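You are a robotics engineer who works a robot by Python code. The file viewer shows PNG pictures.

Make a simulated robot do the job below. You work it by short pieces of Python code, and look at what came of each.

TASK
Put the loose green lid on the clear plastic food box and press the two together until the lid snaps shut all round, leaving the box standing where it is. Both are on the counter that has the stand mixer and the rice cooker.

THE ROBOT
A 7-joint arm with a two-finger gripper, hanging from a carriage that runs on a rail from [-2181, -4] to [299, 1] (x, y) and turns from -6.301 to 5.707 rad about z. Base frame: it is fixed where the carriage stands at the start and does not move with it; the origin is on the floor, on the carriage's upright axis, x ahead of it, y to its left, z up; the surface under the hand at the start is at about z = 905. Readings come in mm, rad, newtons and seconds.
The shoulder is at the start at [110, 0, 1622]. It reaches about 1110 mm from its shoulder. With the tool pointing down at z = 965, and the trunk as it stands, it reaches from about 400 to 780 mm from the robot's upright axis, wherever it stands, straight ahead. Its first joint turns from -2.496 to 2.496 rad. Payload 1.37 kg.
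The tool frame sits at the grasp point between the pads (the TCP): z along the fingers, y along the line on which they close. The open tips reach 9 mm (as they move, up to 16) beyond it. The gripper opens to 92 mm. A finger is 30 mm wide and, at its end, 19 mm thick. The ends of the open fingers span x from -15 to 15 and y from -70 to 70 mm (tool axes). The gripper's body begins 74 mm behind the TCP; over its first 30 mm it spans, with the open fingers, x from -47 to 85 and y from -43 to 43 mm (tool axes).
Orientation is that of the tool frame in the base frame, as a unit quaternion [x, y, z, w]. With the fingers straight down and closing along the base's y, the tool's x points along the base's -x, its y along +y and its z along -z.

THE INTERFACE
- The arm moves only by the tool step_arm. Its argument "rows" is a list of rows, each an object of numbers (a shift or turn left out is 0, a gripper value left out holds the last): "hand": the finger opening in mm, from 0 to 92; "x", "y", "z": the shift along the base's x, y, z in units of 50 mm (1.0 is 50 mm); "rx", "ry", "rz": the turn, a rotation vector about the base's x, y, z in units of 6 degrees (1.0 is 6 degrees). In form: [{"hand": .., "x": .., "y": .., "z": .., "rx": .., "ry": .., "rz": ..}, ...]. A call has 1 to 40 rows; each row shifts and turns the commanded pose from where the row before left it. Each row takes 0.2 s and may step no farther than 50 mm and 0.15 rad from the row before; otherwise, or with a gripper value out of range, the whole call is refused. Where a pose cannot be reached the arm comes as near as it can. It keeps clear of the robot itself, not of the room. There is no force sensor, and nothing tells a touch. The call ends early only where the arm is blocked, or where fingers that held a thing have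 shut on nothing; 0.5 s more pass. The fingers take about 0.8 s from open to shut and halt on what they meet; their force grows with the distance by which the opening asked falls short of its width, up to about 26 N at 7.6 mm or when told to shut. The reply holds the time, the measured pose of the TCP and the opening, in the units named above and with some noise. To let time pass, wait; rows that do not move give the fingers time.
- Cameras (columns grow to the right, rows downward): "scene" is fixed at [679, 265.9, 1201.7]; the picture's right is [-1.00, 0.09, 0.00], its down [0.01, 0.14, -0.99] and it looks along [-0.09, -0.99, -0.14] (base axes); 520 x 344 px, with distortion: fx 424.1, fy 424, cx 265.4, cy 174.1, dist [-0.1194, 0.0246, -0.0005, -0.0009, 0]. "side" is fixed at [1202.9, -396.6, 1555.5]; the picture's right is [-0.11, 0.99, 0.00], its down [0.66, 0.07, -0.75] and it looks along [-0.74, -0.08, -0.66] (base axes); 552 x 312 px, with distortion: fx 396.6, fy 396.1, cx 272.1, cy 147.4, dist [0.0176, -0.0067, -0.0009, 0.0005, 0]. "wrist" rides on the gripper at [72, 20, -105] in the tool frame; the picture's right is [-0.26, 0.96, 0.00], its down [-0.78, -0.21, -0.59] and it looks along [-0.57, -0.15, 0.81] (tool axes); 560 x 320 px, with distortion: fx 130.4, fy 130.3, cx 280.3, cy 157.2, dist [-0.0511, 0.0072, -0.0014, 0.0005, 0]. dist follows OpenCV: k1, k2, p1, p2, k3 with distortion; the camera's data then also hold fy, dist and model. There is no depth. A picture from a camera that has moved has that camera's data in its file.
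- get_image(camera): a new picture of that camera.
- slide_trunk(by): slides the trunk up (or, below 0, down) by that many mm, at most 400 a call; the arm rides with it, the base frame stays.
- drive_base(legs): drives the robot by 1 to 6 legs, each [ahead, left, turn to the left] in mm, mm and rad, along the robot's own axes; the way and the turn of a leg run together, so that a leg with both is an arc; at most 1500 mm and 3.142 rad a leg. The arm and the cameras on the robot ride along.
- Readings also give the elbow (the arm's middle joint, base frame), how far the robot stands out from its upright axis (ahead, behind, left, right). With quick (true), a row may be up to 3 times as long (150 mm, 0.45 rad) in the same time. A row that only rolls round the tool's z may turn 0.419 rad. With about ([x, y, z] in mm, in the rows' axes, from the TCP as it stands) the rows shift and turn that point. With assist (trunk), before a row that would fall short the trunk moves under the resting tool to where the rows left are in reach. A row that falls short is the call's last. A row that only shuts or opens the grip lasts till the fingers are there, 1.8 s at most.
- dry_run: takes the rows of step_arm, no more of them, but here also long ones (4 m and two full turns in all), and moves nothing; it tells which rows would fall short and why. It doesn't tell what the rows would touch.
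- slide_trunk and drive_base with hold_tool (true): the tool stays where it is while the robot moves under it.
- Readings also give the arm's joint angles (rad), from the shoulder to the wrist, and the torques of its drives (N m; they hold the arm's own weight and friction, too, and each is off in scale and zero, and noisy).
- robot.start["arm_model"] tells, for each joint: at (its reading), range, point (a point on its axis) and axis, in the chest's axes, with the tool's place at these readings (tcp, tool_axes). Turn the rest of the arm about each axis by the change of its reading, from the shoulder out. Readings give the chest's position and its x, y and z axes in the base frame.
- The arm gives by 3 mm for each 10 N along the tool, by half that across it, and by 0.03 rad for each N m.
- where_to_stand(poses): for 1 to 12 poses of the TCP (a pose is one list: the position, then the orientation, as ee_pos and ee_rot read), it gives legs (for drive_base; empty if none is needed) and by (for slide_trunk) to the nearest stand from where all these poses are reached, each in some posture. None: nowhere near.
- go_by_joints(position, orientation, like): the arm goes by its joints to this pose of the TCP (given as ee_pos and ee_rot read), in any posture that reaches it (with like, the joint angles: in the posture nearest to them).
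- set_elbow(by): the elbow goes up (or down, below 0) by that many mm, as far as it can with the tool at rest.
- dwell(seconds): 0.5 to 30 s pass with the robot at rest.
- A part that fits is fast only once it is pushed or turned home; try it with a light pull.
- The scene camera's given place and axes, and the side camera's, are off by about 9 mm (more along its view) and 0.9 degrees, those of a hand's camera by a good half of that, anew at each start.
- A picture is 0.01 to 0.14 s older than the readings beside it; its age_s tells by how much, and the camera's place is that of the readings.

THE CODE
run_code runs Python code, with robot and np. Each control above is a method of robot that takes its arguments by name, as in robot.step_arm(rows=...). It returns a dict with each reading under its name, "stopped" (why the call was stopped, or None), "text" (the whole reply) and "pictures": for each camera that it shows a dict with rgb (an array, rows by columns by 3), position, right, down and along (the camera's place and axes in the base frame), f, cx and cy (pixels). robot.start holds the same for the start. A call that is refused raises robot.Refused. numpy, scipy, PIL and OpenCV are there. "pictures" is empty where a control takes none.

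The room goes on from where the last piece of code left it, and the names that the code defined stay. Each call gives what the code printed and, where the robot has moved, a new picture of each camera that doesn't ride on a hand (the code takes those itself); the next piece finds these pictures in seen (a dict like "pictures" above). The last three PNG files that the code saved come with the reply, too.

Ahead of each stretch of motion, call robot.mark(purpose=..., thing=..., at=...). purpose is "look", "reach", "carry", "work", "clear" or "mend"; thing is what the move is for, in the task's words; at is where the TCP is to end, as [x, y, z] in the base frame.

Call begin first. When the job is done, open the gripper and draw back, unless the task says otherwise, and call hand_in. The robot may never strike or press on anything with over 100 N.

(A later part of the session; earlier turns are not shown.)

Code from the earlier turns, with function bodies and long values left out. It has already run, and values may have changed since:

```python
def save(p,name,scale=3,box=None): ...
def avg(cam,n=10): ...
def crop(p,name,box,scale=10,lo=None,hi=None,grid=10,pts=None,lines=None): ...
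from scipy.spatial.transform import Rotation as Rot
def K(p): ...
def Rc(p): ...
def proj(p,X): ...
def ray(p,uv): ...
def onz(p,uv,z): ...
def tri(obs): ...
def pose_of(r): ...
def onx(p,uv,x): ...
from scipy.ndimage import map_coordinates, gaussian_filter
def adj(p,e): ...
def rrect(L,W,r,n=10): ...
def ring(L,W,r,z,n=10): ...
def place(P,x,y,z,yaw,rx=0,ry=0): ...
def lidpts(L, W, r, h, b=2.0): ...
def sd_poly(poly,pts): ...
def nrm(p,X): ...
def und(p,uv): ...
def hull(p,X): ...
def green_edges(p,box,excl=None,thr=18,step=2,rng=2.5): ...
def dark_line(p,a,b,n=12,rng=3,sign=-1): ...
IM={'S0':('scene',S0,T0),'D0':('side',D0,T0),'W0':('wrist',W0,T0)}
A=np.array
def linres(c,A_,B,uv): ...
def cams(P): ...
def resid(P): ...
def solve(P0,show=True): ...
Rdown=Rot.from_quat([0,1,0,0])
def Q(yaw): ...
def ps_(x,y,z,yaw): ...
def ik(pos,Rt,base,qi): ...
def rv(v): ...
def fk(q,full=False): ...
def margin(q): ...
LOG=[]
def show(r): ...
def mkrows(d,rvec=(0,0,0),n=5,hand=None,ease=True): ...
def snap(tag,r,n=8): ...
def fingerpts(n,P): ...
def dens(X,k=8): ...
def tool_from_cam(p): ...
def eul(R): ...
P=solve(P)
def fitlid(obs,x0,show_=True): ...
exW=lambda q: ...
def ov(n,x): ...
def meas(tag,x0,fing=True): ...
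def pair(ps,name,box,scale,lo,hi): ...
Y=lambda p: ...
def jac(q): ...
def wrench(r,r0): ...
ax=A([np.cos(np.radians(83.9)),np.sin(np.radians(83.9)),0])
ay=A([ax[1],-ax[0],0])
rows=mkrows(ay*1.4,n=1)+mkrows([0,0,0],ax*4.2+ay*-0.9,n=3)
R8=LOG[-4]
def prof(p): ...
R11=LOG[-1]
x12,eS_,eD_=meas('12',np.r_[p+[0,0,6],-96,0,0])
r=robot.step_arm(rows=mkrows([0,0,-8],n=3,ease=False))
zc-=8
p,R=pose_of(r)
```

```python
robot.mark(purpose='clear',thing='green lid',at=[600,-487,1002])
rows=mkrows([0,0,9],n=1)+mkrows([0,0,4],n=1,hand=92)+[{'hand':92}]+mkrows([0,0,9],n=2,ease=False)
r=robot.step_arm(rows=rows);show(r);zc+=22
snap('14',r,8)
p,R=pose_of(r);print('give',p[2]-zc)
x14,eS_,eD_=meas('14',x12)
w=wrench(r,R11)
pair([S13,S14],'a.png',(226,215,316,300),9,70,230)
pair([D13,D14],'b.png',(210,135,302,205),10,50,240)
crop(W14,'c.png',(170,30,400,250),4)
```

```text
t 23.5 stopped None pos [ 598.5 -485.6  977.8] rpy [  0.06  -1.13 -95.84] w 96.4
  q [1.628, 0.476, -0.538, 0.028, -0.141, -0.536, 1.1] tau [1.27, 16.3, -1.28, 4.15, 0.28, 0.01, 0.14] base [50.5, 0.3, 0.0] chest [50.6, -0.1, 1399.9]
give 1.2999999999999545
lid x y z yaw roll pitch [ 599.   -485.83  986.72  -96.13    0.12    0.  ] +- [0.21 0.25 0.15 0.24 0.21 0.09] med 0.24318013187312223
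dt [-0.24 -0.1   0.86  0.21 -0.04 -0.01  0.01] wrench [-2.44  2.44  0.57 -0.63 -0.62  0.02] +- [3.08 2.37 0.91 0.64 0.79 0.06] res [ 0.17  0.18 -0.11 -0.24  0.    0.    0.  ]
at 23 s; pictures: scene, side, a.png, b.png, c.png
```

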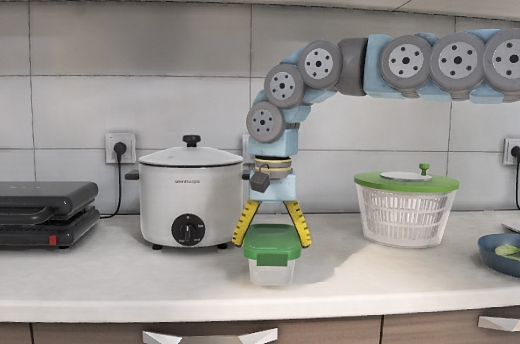

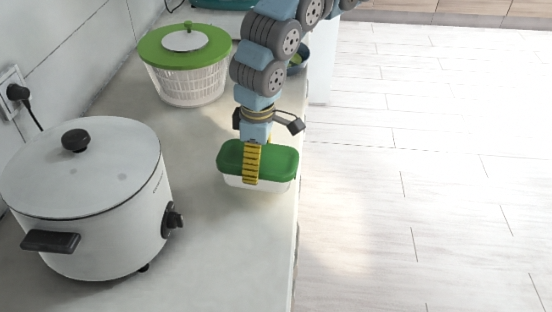

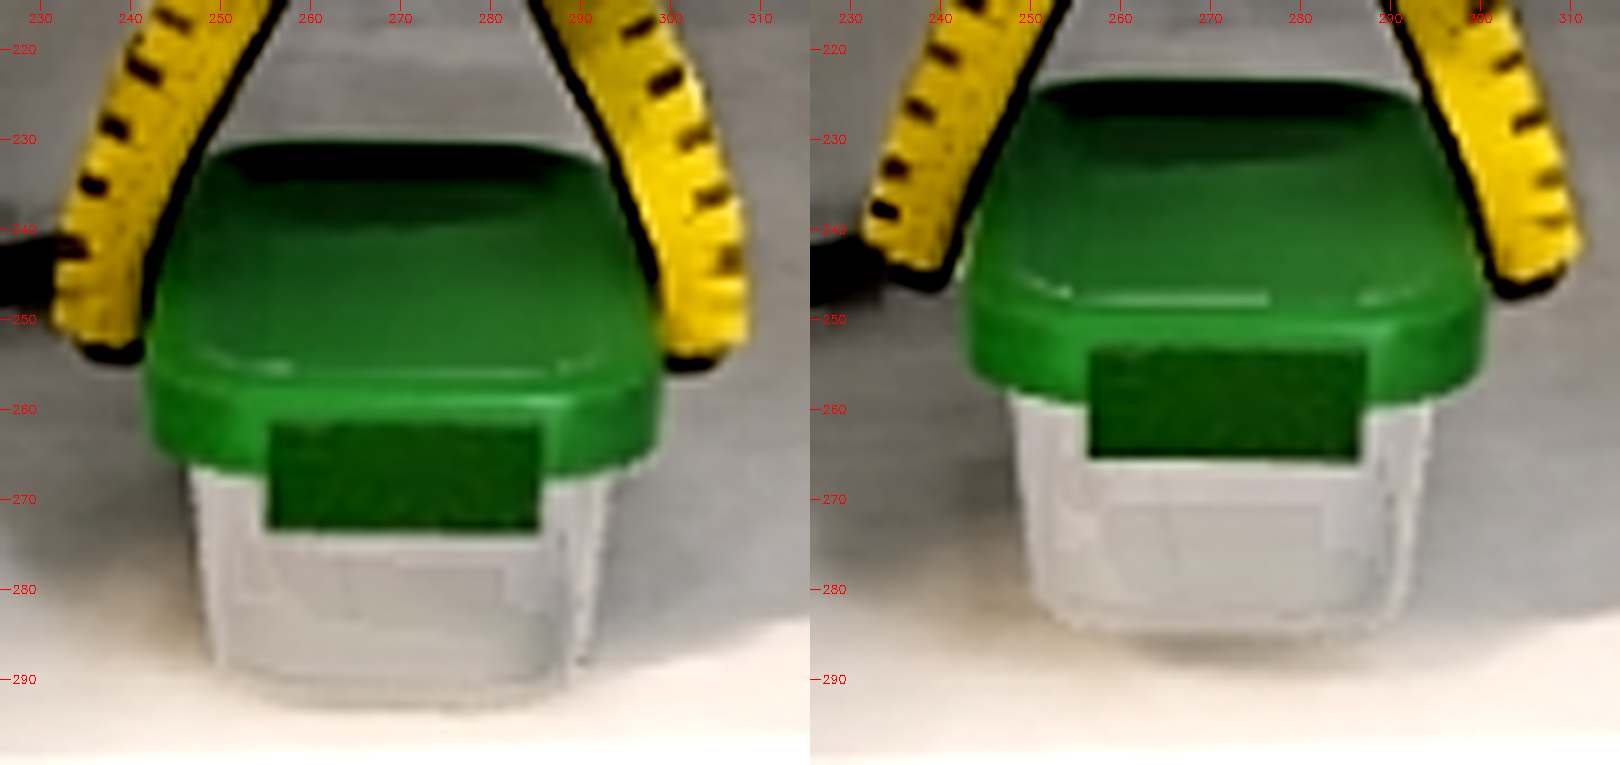

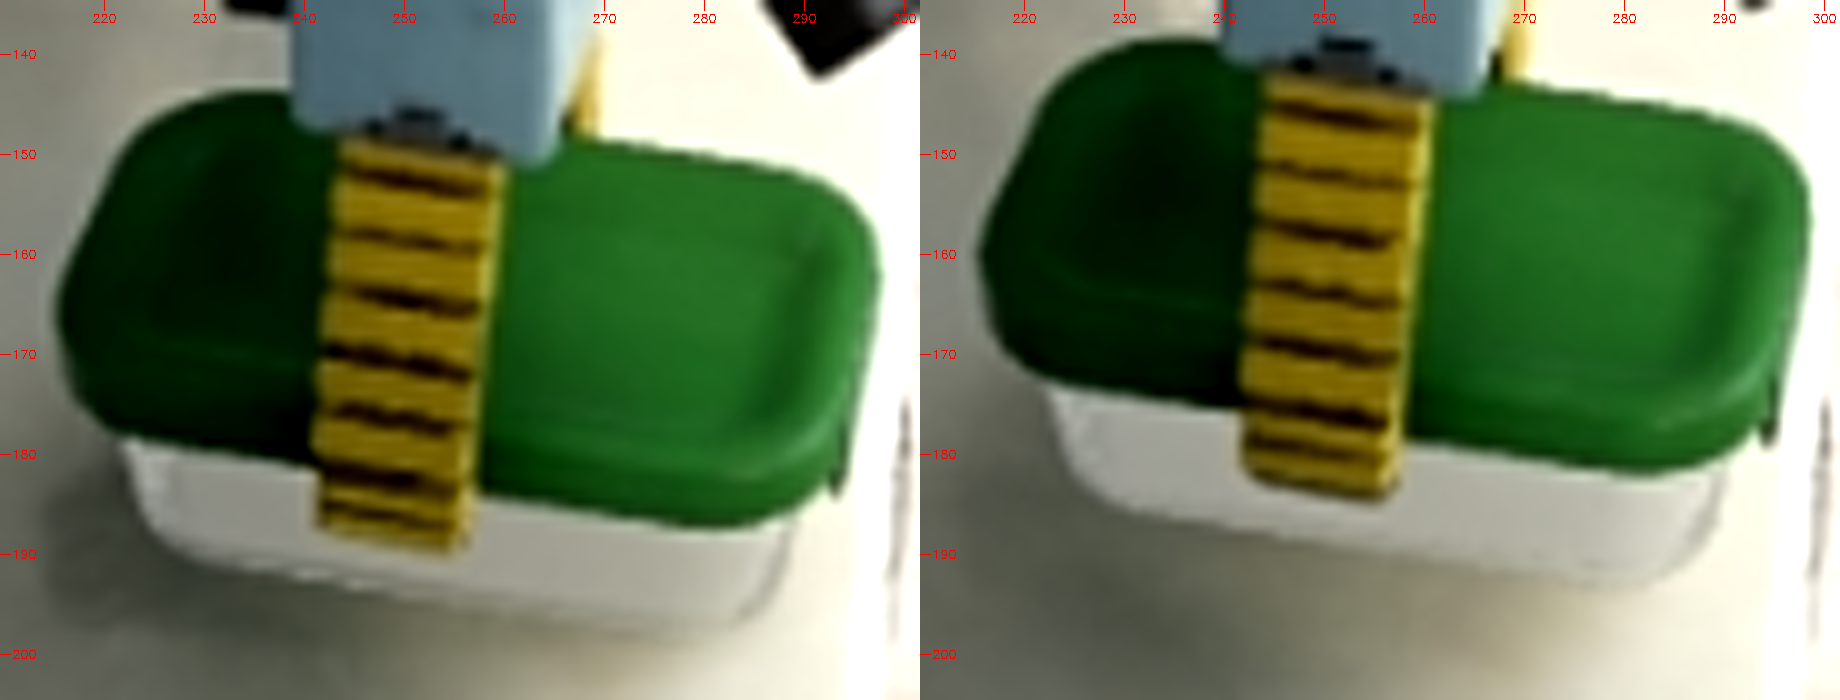

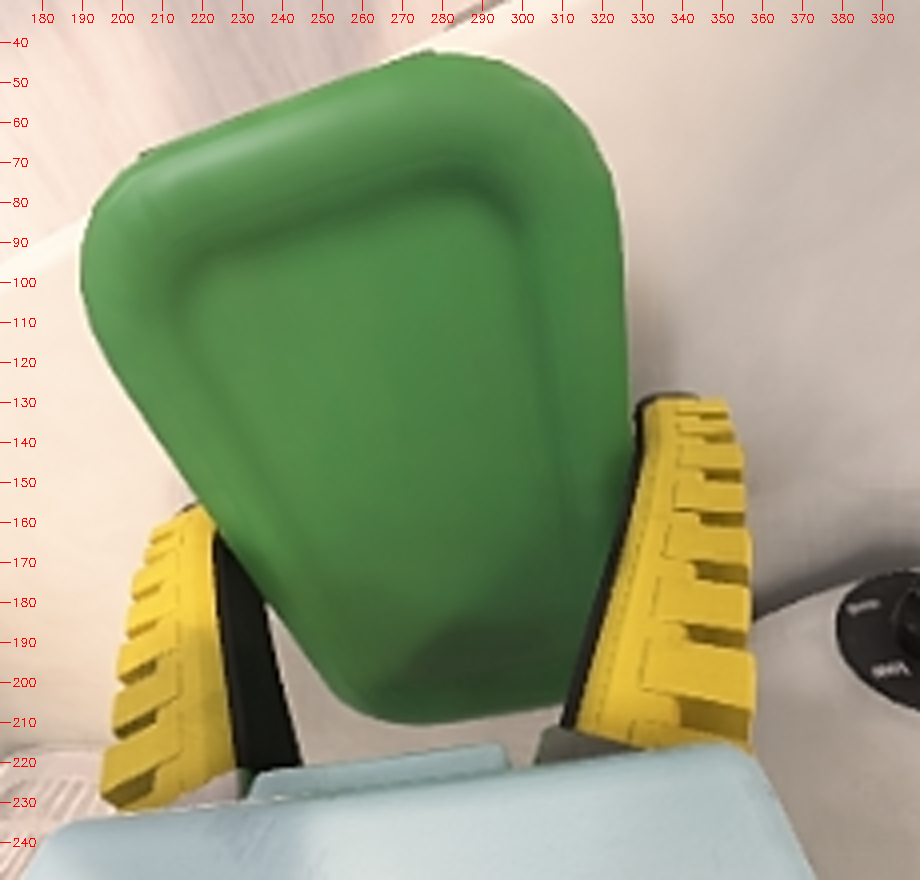

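```python
robot.mark(purpose='mend',thing='green lid',at=[599,-487,966])
def inhand(tag):
    W=IM['W'+tag][1];p,R=tool_from_cam(W)
    ex=lambda q:(q[1]<73 and 198<q[0]<284) or (q[0]>308 and q[1]>124) or (q[0]<240 and q[1]>146)
    e=green_edges(W,(165,15,355,222),step=3,thr=14,excl=ex)
    x=fitlid([('W'+tag,e)],np.r_[p[:2],974,-96,0,0],False)
    Rl=Rot.from_euler('xyz',[x[4],x[5],x[3]],degrees=True)
    print('lid in tool',R.T@(x[:3]-p),((Rot.from_matrix(R)*Rdown.inv()).inv()*Rl).as_euler('xyz',degrees=True),'world',x)
for t_ in('8','11','12','13','14'): inhand(t_)
rows=mkrows([0,-0.5,-12],n=3)+mkrows([0,0,0],ay*6,n=2)+mkrows([0,0,0],ay*-10,n=3)+mkrows([0,0,0],ay*5,n=2)
print(robot.dry_run(rows=rows)['text'])
r=robot.step_arm(rows=rows,about=[0,0,7]);show(r);zc-=12
snap('15',r,8)
p,R=pose_of(r);print('give',p[2]-zc)
x15,eS_,eD_=meas('15',x12);inhand('15')
w=wrench(r,R11)
pair([S14,S15],'a.png',(226,215,316,300),9,70,230)
pair([D14,D15],'b.png',(210,135,302,205),10,50,240)
crop(W15,'c.png',(170,30,400,250),4)
```

```text
lid in tool [ 0.   -0.4  -6.35] [0.91 0.35 0.16] world [ 597.16 -486.57  994.19  -95.87    1.1     0.42]
lid in tool [ 0.   -0.44 -6.44] [1.22 1.34 0.1 ] world [ 598.47 -487.87  979.24  -95.84    1.05    0.52]
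lid in tool [-0.04 -0.36 -7.16] [0.8  1.23 0.17] world [ 599.3  -486.52  973.86  -95.75    0.77    0.38]
lid in tool [  0.81  -0.31 -12.43] [ 0.41  1.35 -0.01] world [ 599.17 -487.36  972.84  -95.76    0.41    0.31]
lid in tool [  0.79  -0.25 -10.87] [ 0.6   1.3  -0.01] world [ 597.99 -486.96  987.29  -95.74    0.63    0.25]
every row is in reach
t 25.8 stopped None pos [ 600.  -485.7  964.8] rpy [ -0.02   0.32 -96.08] w 94.8
  q [1.593, 0.463, -0.51, 0.035, -0.15, -0.539, 1.08] tau [1.85, 16.02, -1.35, 3.01, 0.25, -0.38, 0.11] base [50.5, 0.3, 0.0] chest [50.6, -0.2, 1400.0]
give 0.2999999999999545
lid x y z yaw roll pitch [ 599.44 -486.35  972.18  -96.15   -0.04    0.08] +- [0.25 0.3  0.16 0.27 0.23 0.1 ] med 0.2532510677208292
lid in tool [ 0.85 -0.17 -8.42] [0.43 0.08 0.02] world [ 598.33 -484.95  973.05  -96.08    0.49    0.37]
dt [ 0.34 -0.38  0.79 -0.93 -0.07 -0.4  -0.02] wrench [ 0.17  0.69  0.46 -0.21 -0.07 -0.02] +- [3.14 2.49 0.93 0.67 0.8  0.06] res [ 0.03 -0.05 -0.02  0.04 -0.   -0.    0.  ]
at 26 s; pictures: scene, side, a.png, b.png, c.png
```

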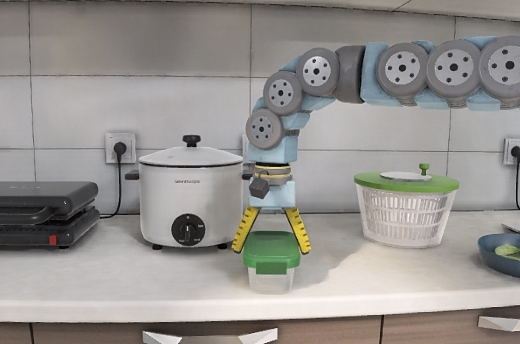

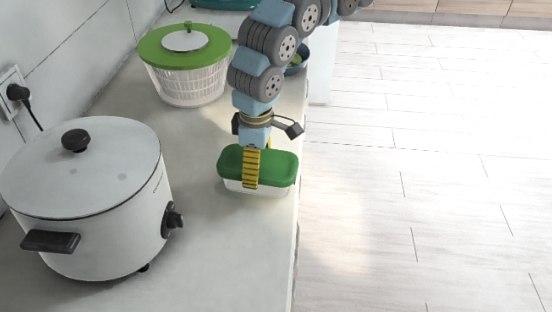

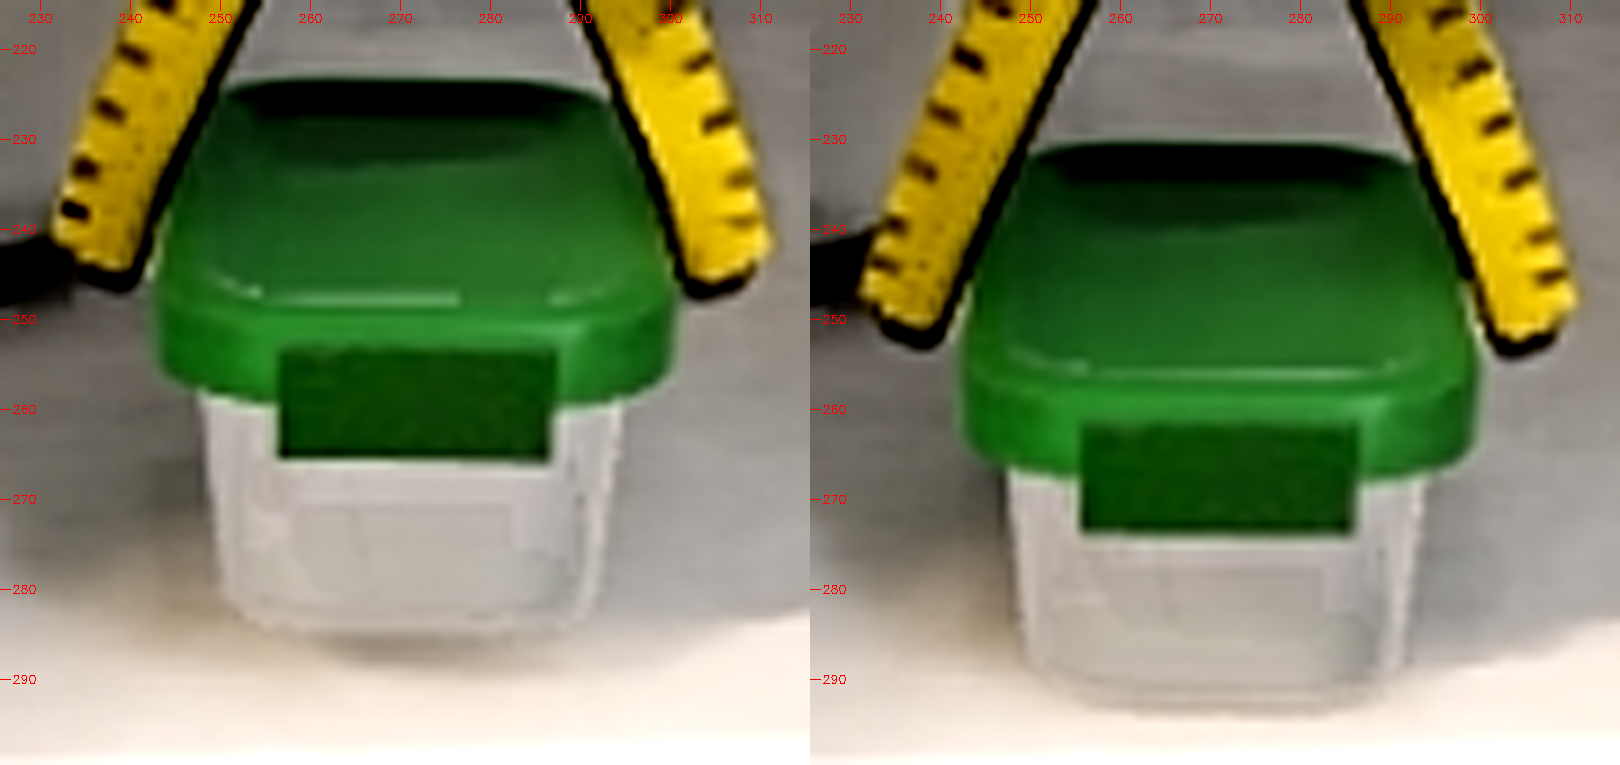

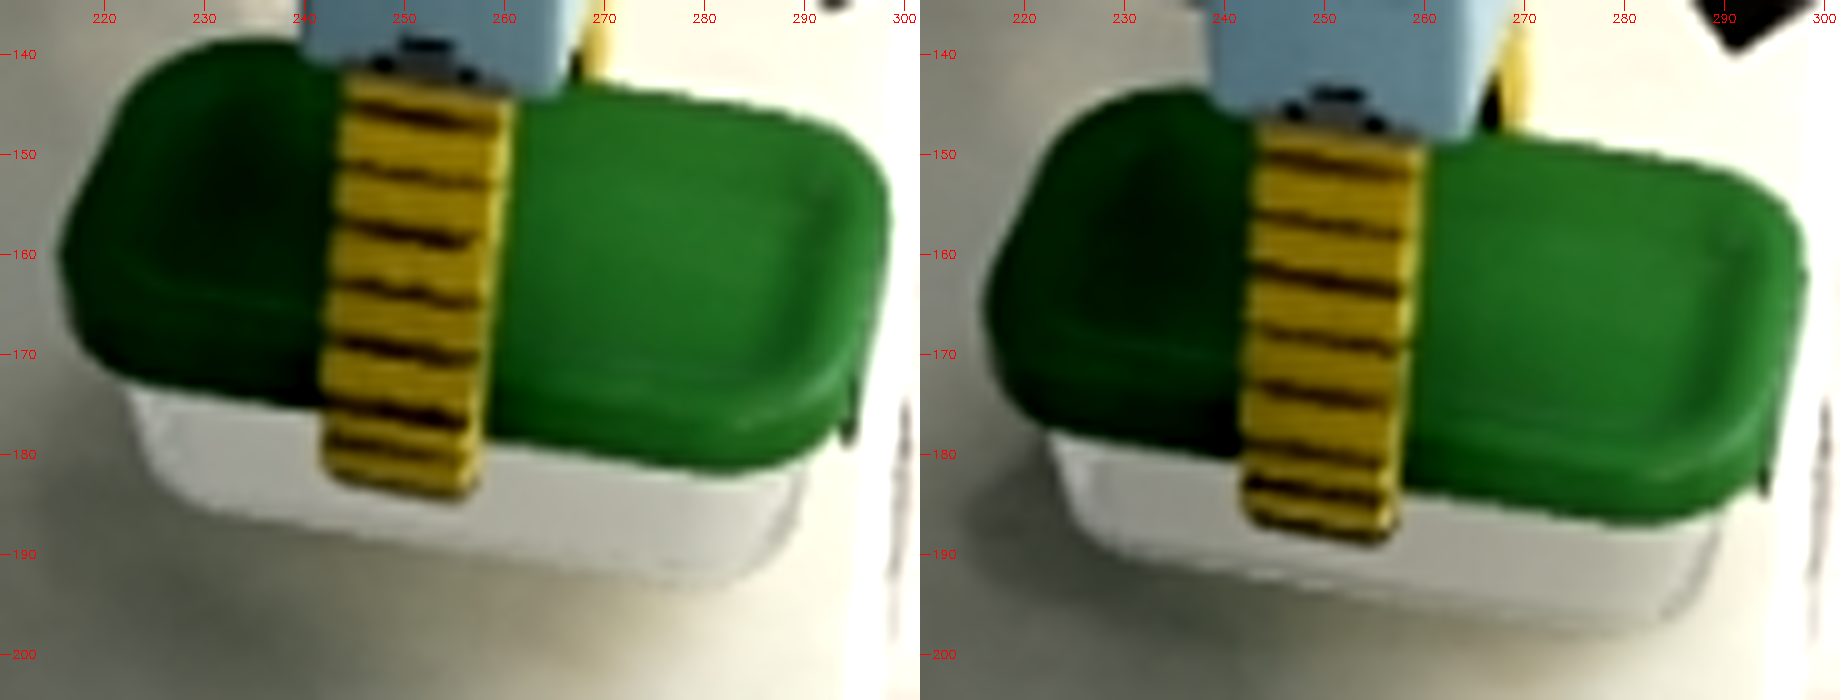

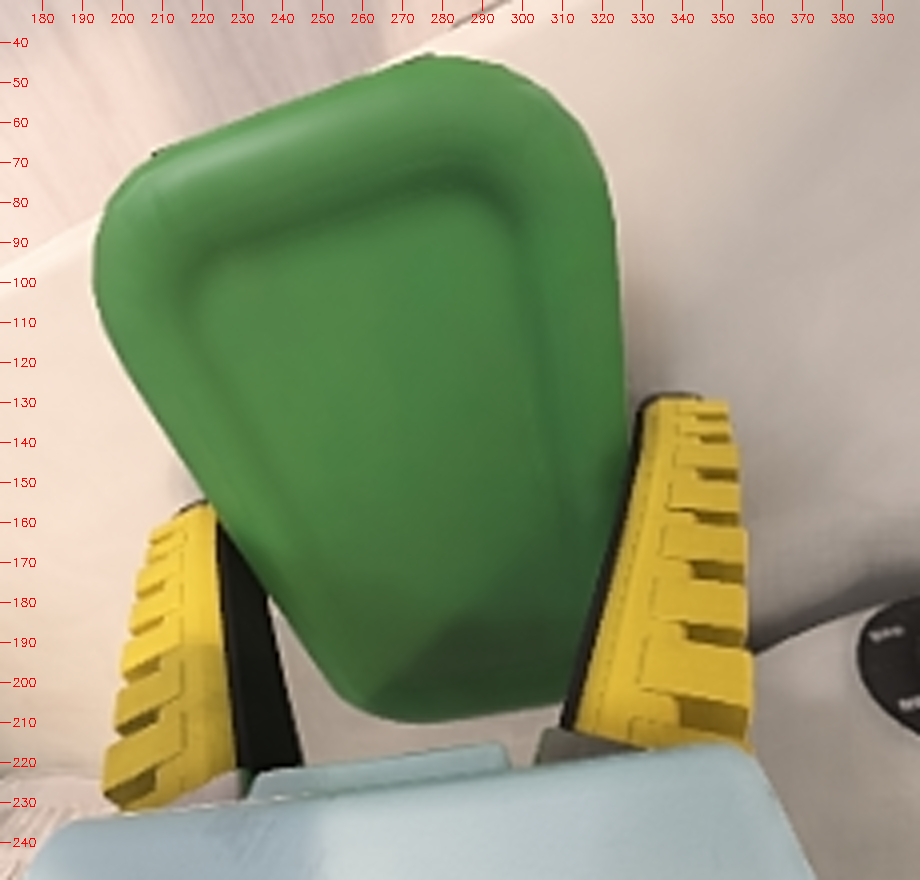

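```python
rows=mkrows([0,0,2.2],ay*5,n=2)+mkrows([0,0,2],ay*-10,n=3)+mkrows([0,0,2],ay*4.8,n=2)
r=robot.step_arm(rows=rows,about=[0,0,4]);show(r);zc+=6.2
snap('16',r,8)
p,R=pose_of(r);print('give',p[2]-zc)
x16,eS_,eD_=meas('16',x12);inhand('16')
pair([S15,S16],'a.png',(226,215,316,300),9,70,230)
pair([D15,D16],'b.png',(210,135,302,205),10,50,240)
```

```text
t 27.6 stopped None pos [ 599.9 -487.8  969.8] rpy [  0.25  -0.07 -96.16] w 92.0
  q [1.604, 0.459, -0.517, 0.044, -0.164, -0.546, 1.08] tau [0.73, 15.45, -2.5, 3.9, 0.43, -0.28, 0.12] base [50.4, 0.3, 0.0] chest [50.5, -0.3, 1399.9]
give -0.900000000000091
lid x y z yaw roll pitch [ 600.1  -485.83  972.24  -96.04    0.07    0.07] +- [0.26 0.29 0.16 0.28 0.22 0.1 ] med 0.23312008073340953
lid in tool [ 1.88  0.25 -3.  ] [0.38 0.16 0.3 ] world [ 599.45 -486.24  974.26  -95.77    0.67    0.19]
at 28 s; pictures: scene, side, a.png, b.png
```

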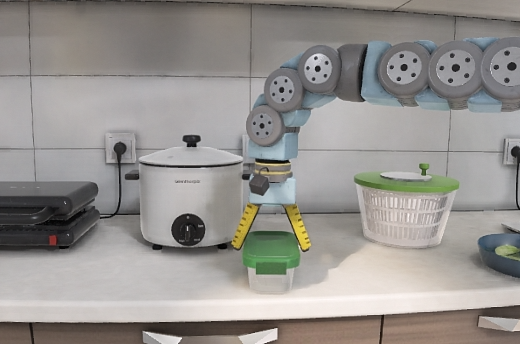

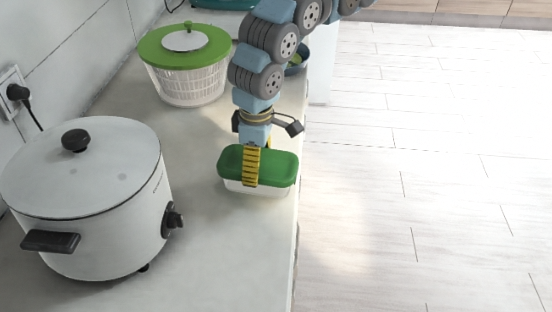

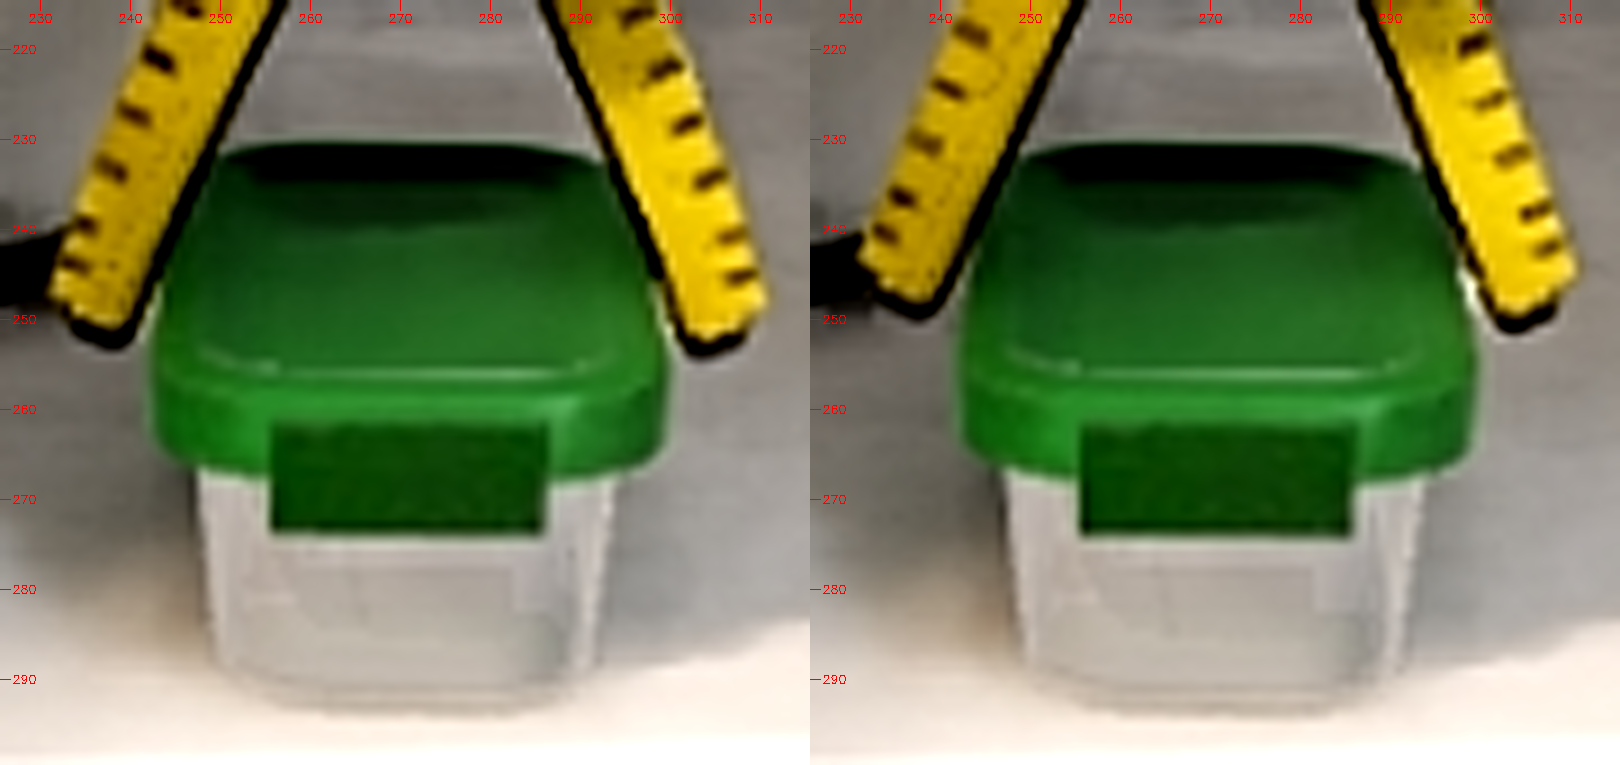

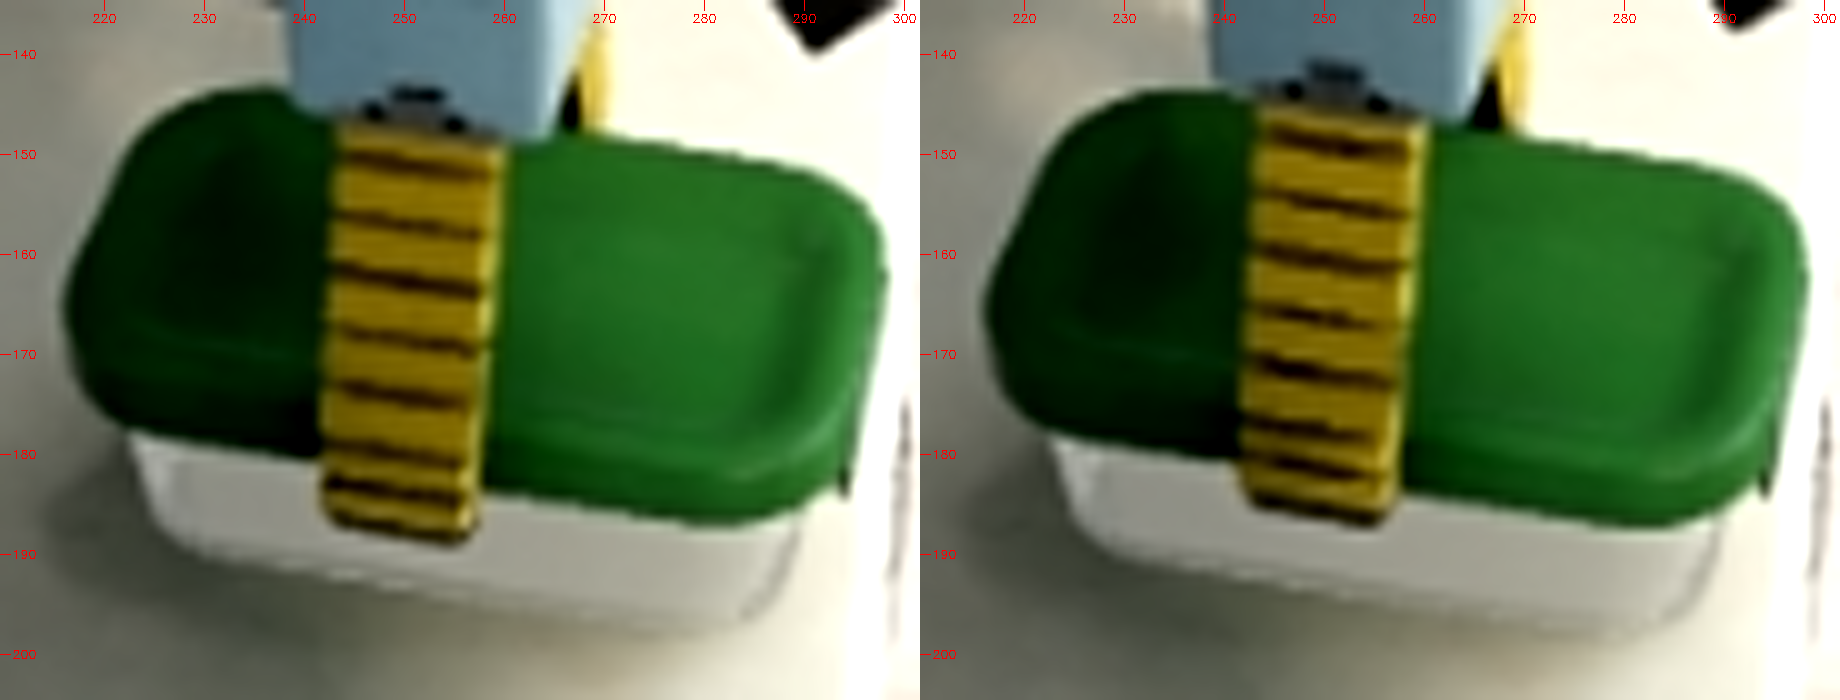

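```python
robot.mark(purpose='work',thing='green lid',at=[600,-486,980])
rows=mkrows([0,0.5,10],n=1)+mkrows([0,0.7,12],n=1)+mkrows([0,0,7],n=1,hand=70)+[{'hand':0}]+mkrows([0,0,-11],n=2,ease=False)+mkrows([0,0,-10],n=3,ease=False)
r=robot.step_arm(rows=rows);show(r);zc+=8
snap('17',r,8)
p,R=pose_of(r);print('zc',zc,'give',p[2]-zc)
def meas2(tag,x0,exS=None,exD=None):
    S=IM['S'+tag][1];D=IM['D'+tag][1]
    eS=green_edges(S,(235,215,310,285),step=1,thr=10,excl=lambda q:(q[1]>260 and 253<q[0]<289) or (exS and exS(q)))
    eD=green_edges(D,(205,125,305,195),step=1,thr=14,excl=lambda q:(q[0]>290 and q[1]>164) or (exD and exD(q)))
    return fitlid([('S'+tag,eS),('D'+tag,eD)],x0),eS,eD
exS_=lambda q:q[1]<250 and 255<q[0]<286; exD_=lambda q:q[1]<176 and 240<q[0]<272
x17,eS_,eD_=meas2('17',x16,exS_,exD_)
w=wrench(r,R11)
pair([S16,S17],'a.png',(226,185,316,300),9,70,230)
pair([D16,D17],'b.png',(210,115,302,205),10,50,240)
crop(W17,'c.png',(170,30,400,250),4)
```

```text
t 34.8 stopped None pos [ 601.8 -486.7  981.6] rpy [ -0.09   0.08 -96.  ] w 0.0
  q [1.599, 0.461, -0.517, 0.051, -0.164, -0.56, 1.08] tau [1.54, 7.55, -1.09, -2.71, 0.18, 0.85, 0.17] base [50.4, 0.3, 0.0] chest [50.8, -0.3, 1400.2]
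zc 978.7 give 2.8999999999999773
lid x y z yaw roll pitch [ 600.1  -485.91  971.96  -96.17    0.13    0.2 ] +- [0.16 0.21 0.17 0.18 0.18 0.13] med 0.28976180728842943
dt [ 0.03 -8.85  1.05 -6.65 -0.14  0.83  0.04] wrench [-0.13  0.04  7.43  0.43  0.4   0.04] +- [3.12 2.48 0.85 0.67 0.79 0.06] res [-0.04  0.52  0.04 -0.54  0.01  0.01  0.  ]
at 35 s; pictures: scene, side, a.png, b.png, c.png
```

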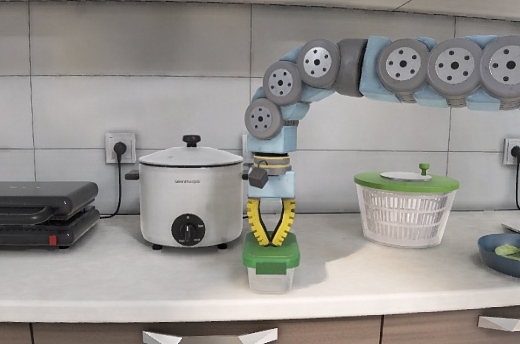

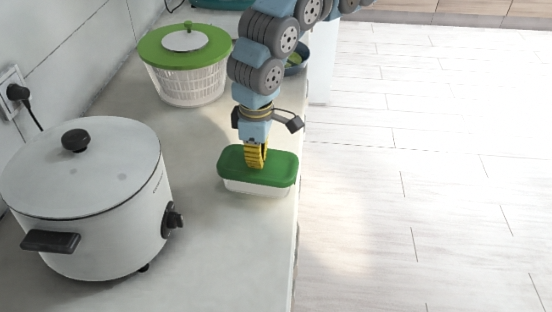

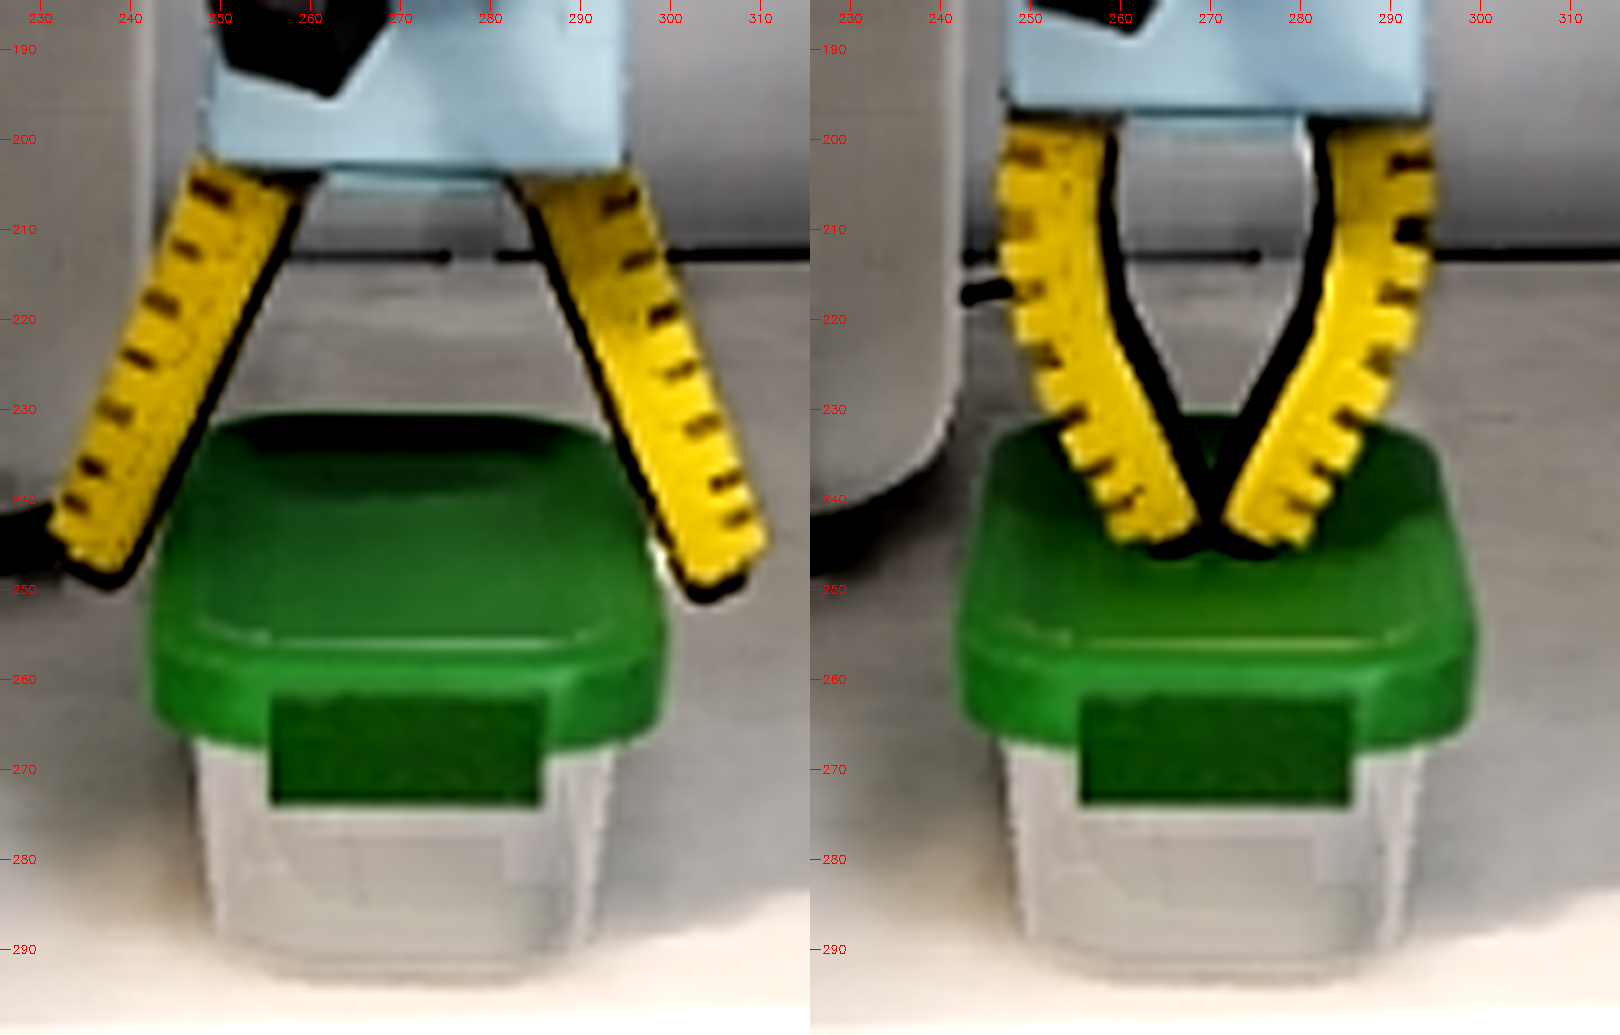

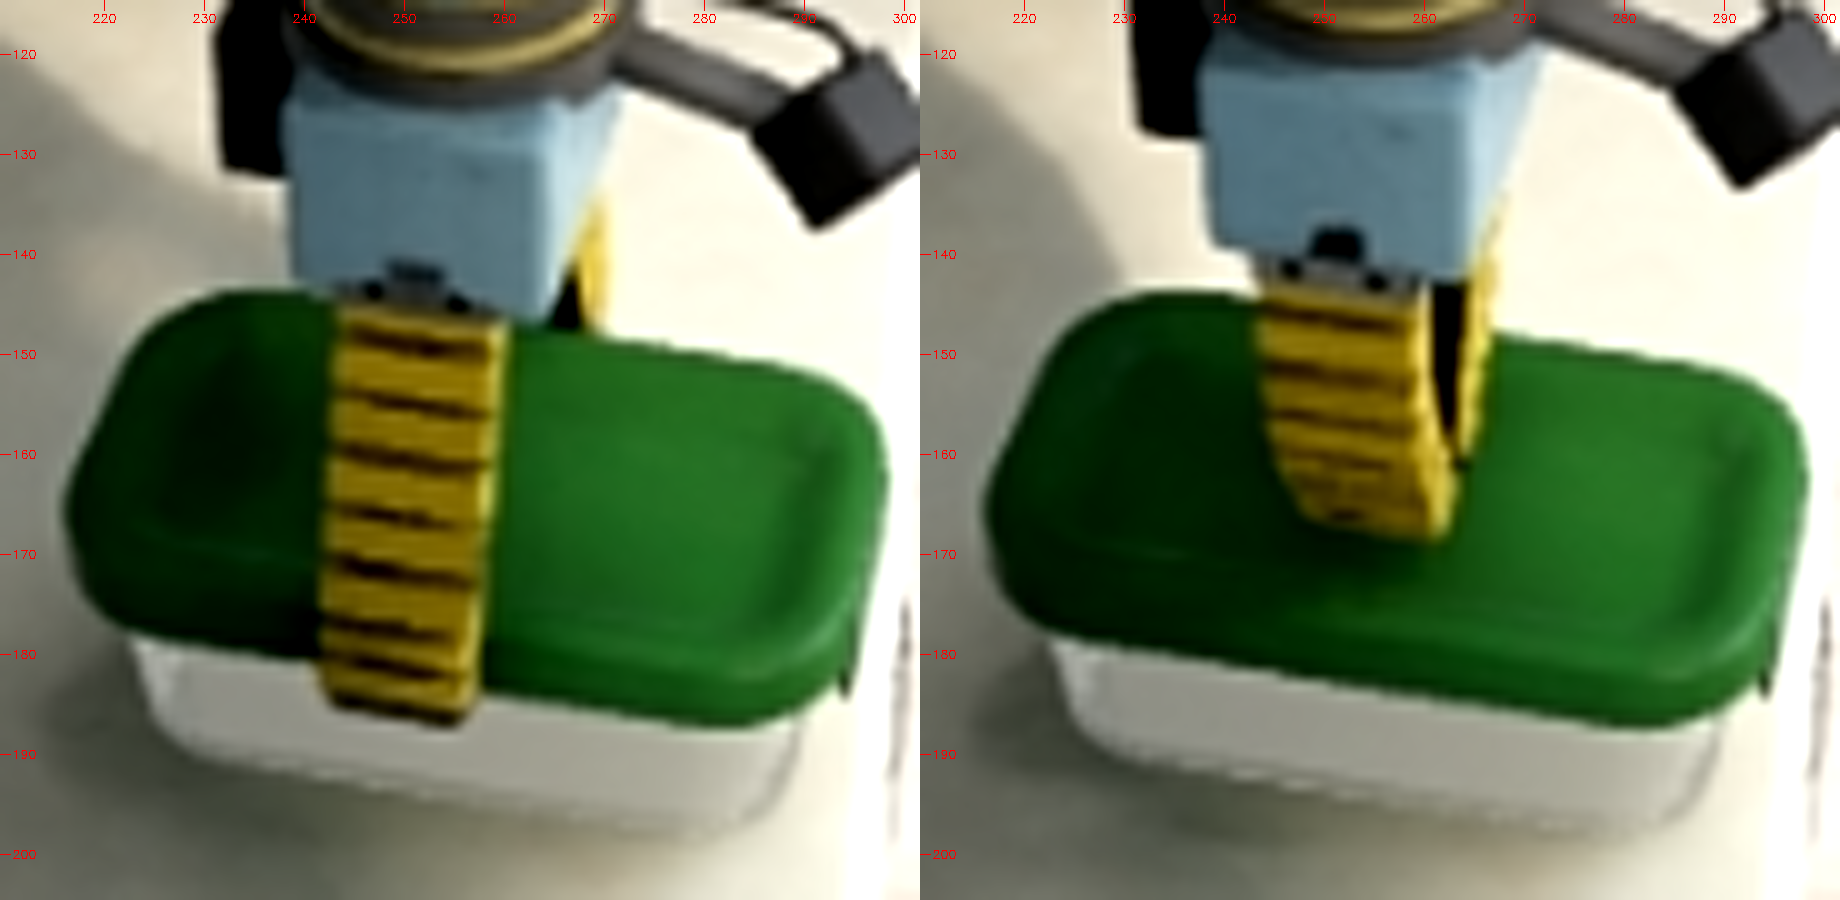

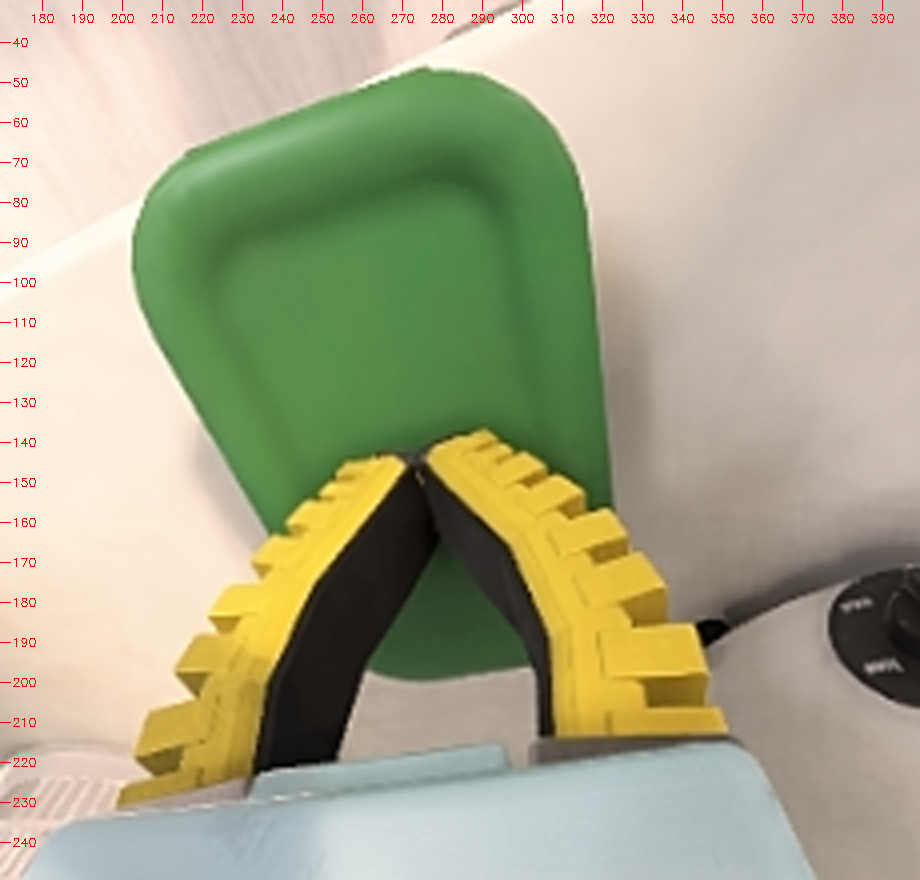

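```python
r=robot.step_arm(rows=mkrows([0,0,-11],n=3,ease=False));show(r);zc-=11
snap('18',r,8)
p,R=pose_of(r);print('zc',zc,'give',p[2]-zc)
exS_=lambda q:q[1]<250 and 248<q[0]<293
x18,eS_,eD_=meas2('18',x16,exS_,exD_)
w=wrench(r,R11)
def tabv(p):
    y=Y(p)[:,260:282].mean(1);s=np.arange(270,284,0.02);f=map_coordinates(y,[s],order=3);return s[np.gradient(f).argmax()]
print([round(tabv(q),2) for q in(S12,S13,S15,S16,S17,S18)])
pair([S17,S18],'a.png',(226,185,316,300),9,70,230)
pair([D17,D18],'b.png',(210,115,302,205),10,50,240)
```

```text
t 35.6 stopped None pos [ 602.6 -486.3  978.4] rpy [  0.16   0.01 -96.  ] w 0.6
  q [1.604, 0.459, -0.52, 0.049, -0.168, -0.555, 1.08] tau [1.54, -17.88, 2.71, -24.68, -0.16, 0.95, 0.16] base [50.5, 0.3, 0.0] chest [51.4, -2.0, 1400.4]
zc 967.7 give 10.699999999999932
lid x y z yaw roll pitch [ 600.37 -486.12  971.94  -96.07    0.06    0.16] +- [0.18 0.22 0.2  0.19 0.19 0.15] med 0.2323275335082204
dt [  0.03 -34.28   4.85 -28.62  -0.48   0.93   0.03] wrench [-1.29  1.39 28.49  0.86  0.76  0.03] +- [3.12 2.47 0.86 0.67 0.79 0.06] res [-0.    1.61  0.04 -1.7   0.04  0.02  0.  ]
[np.float64(273.4), np.float64(273.74), np.float64(274.1), np.float64(274.2), np.float64(274.2), np.float64(274.22)]
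at 36 s; pictures: scene, side, a.png, b.png
```

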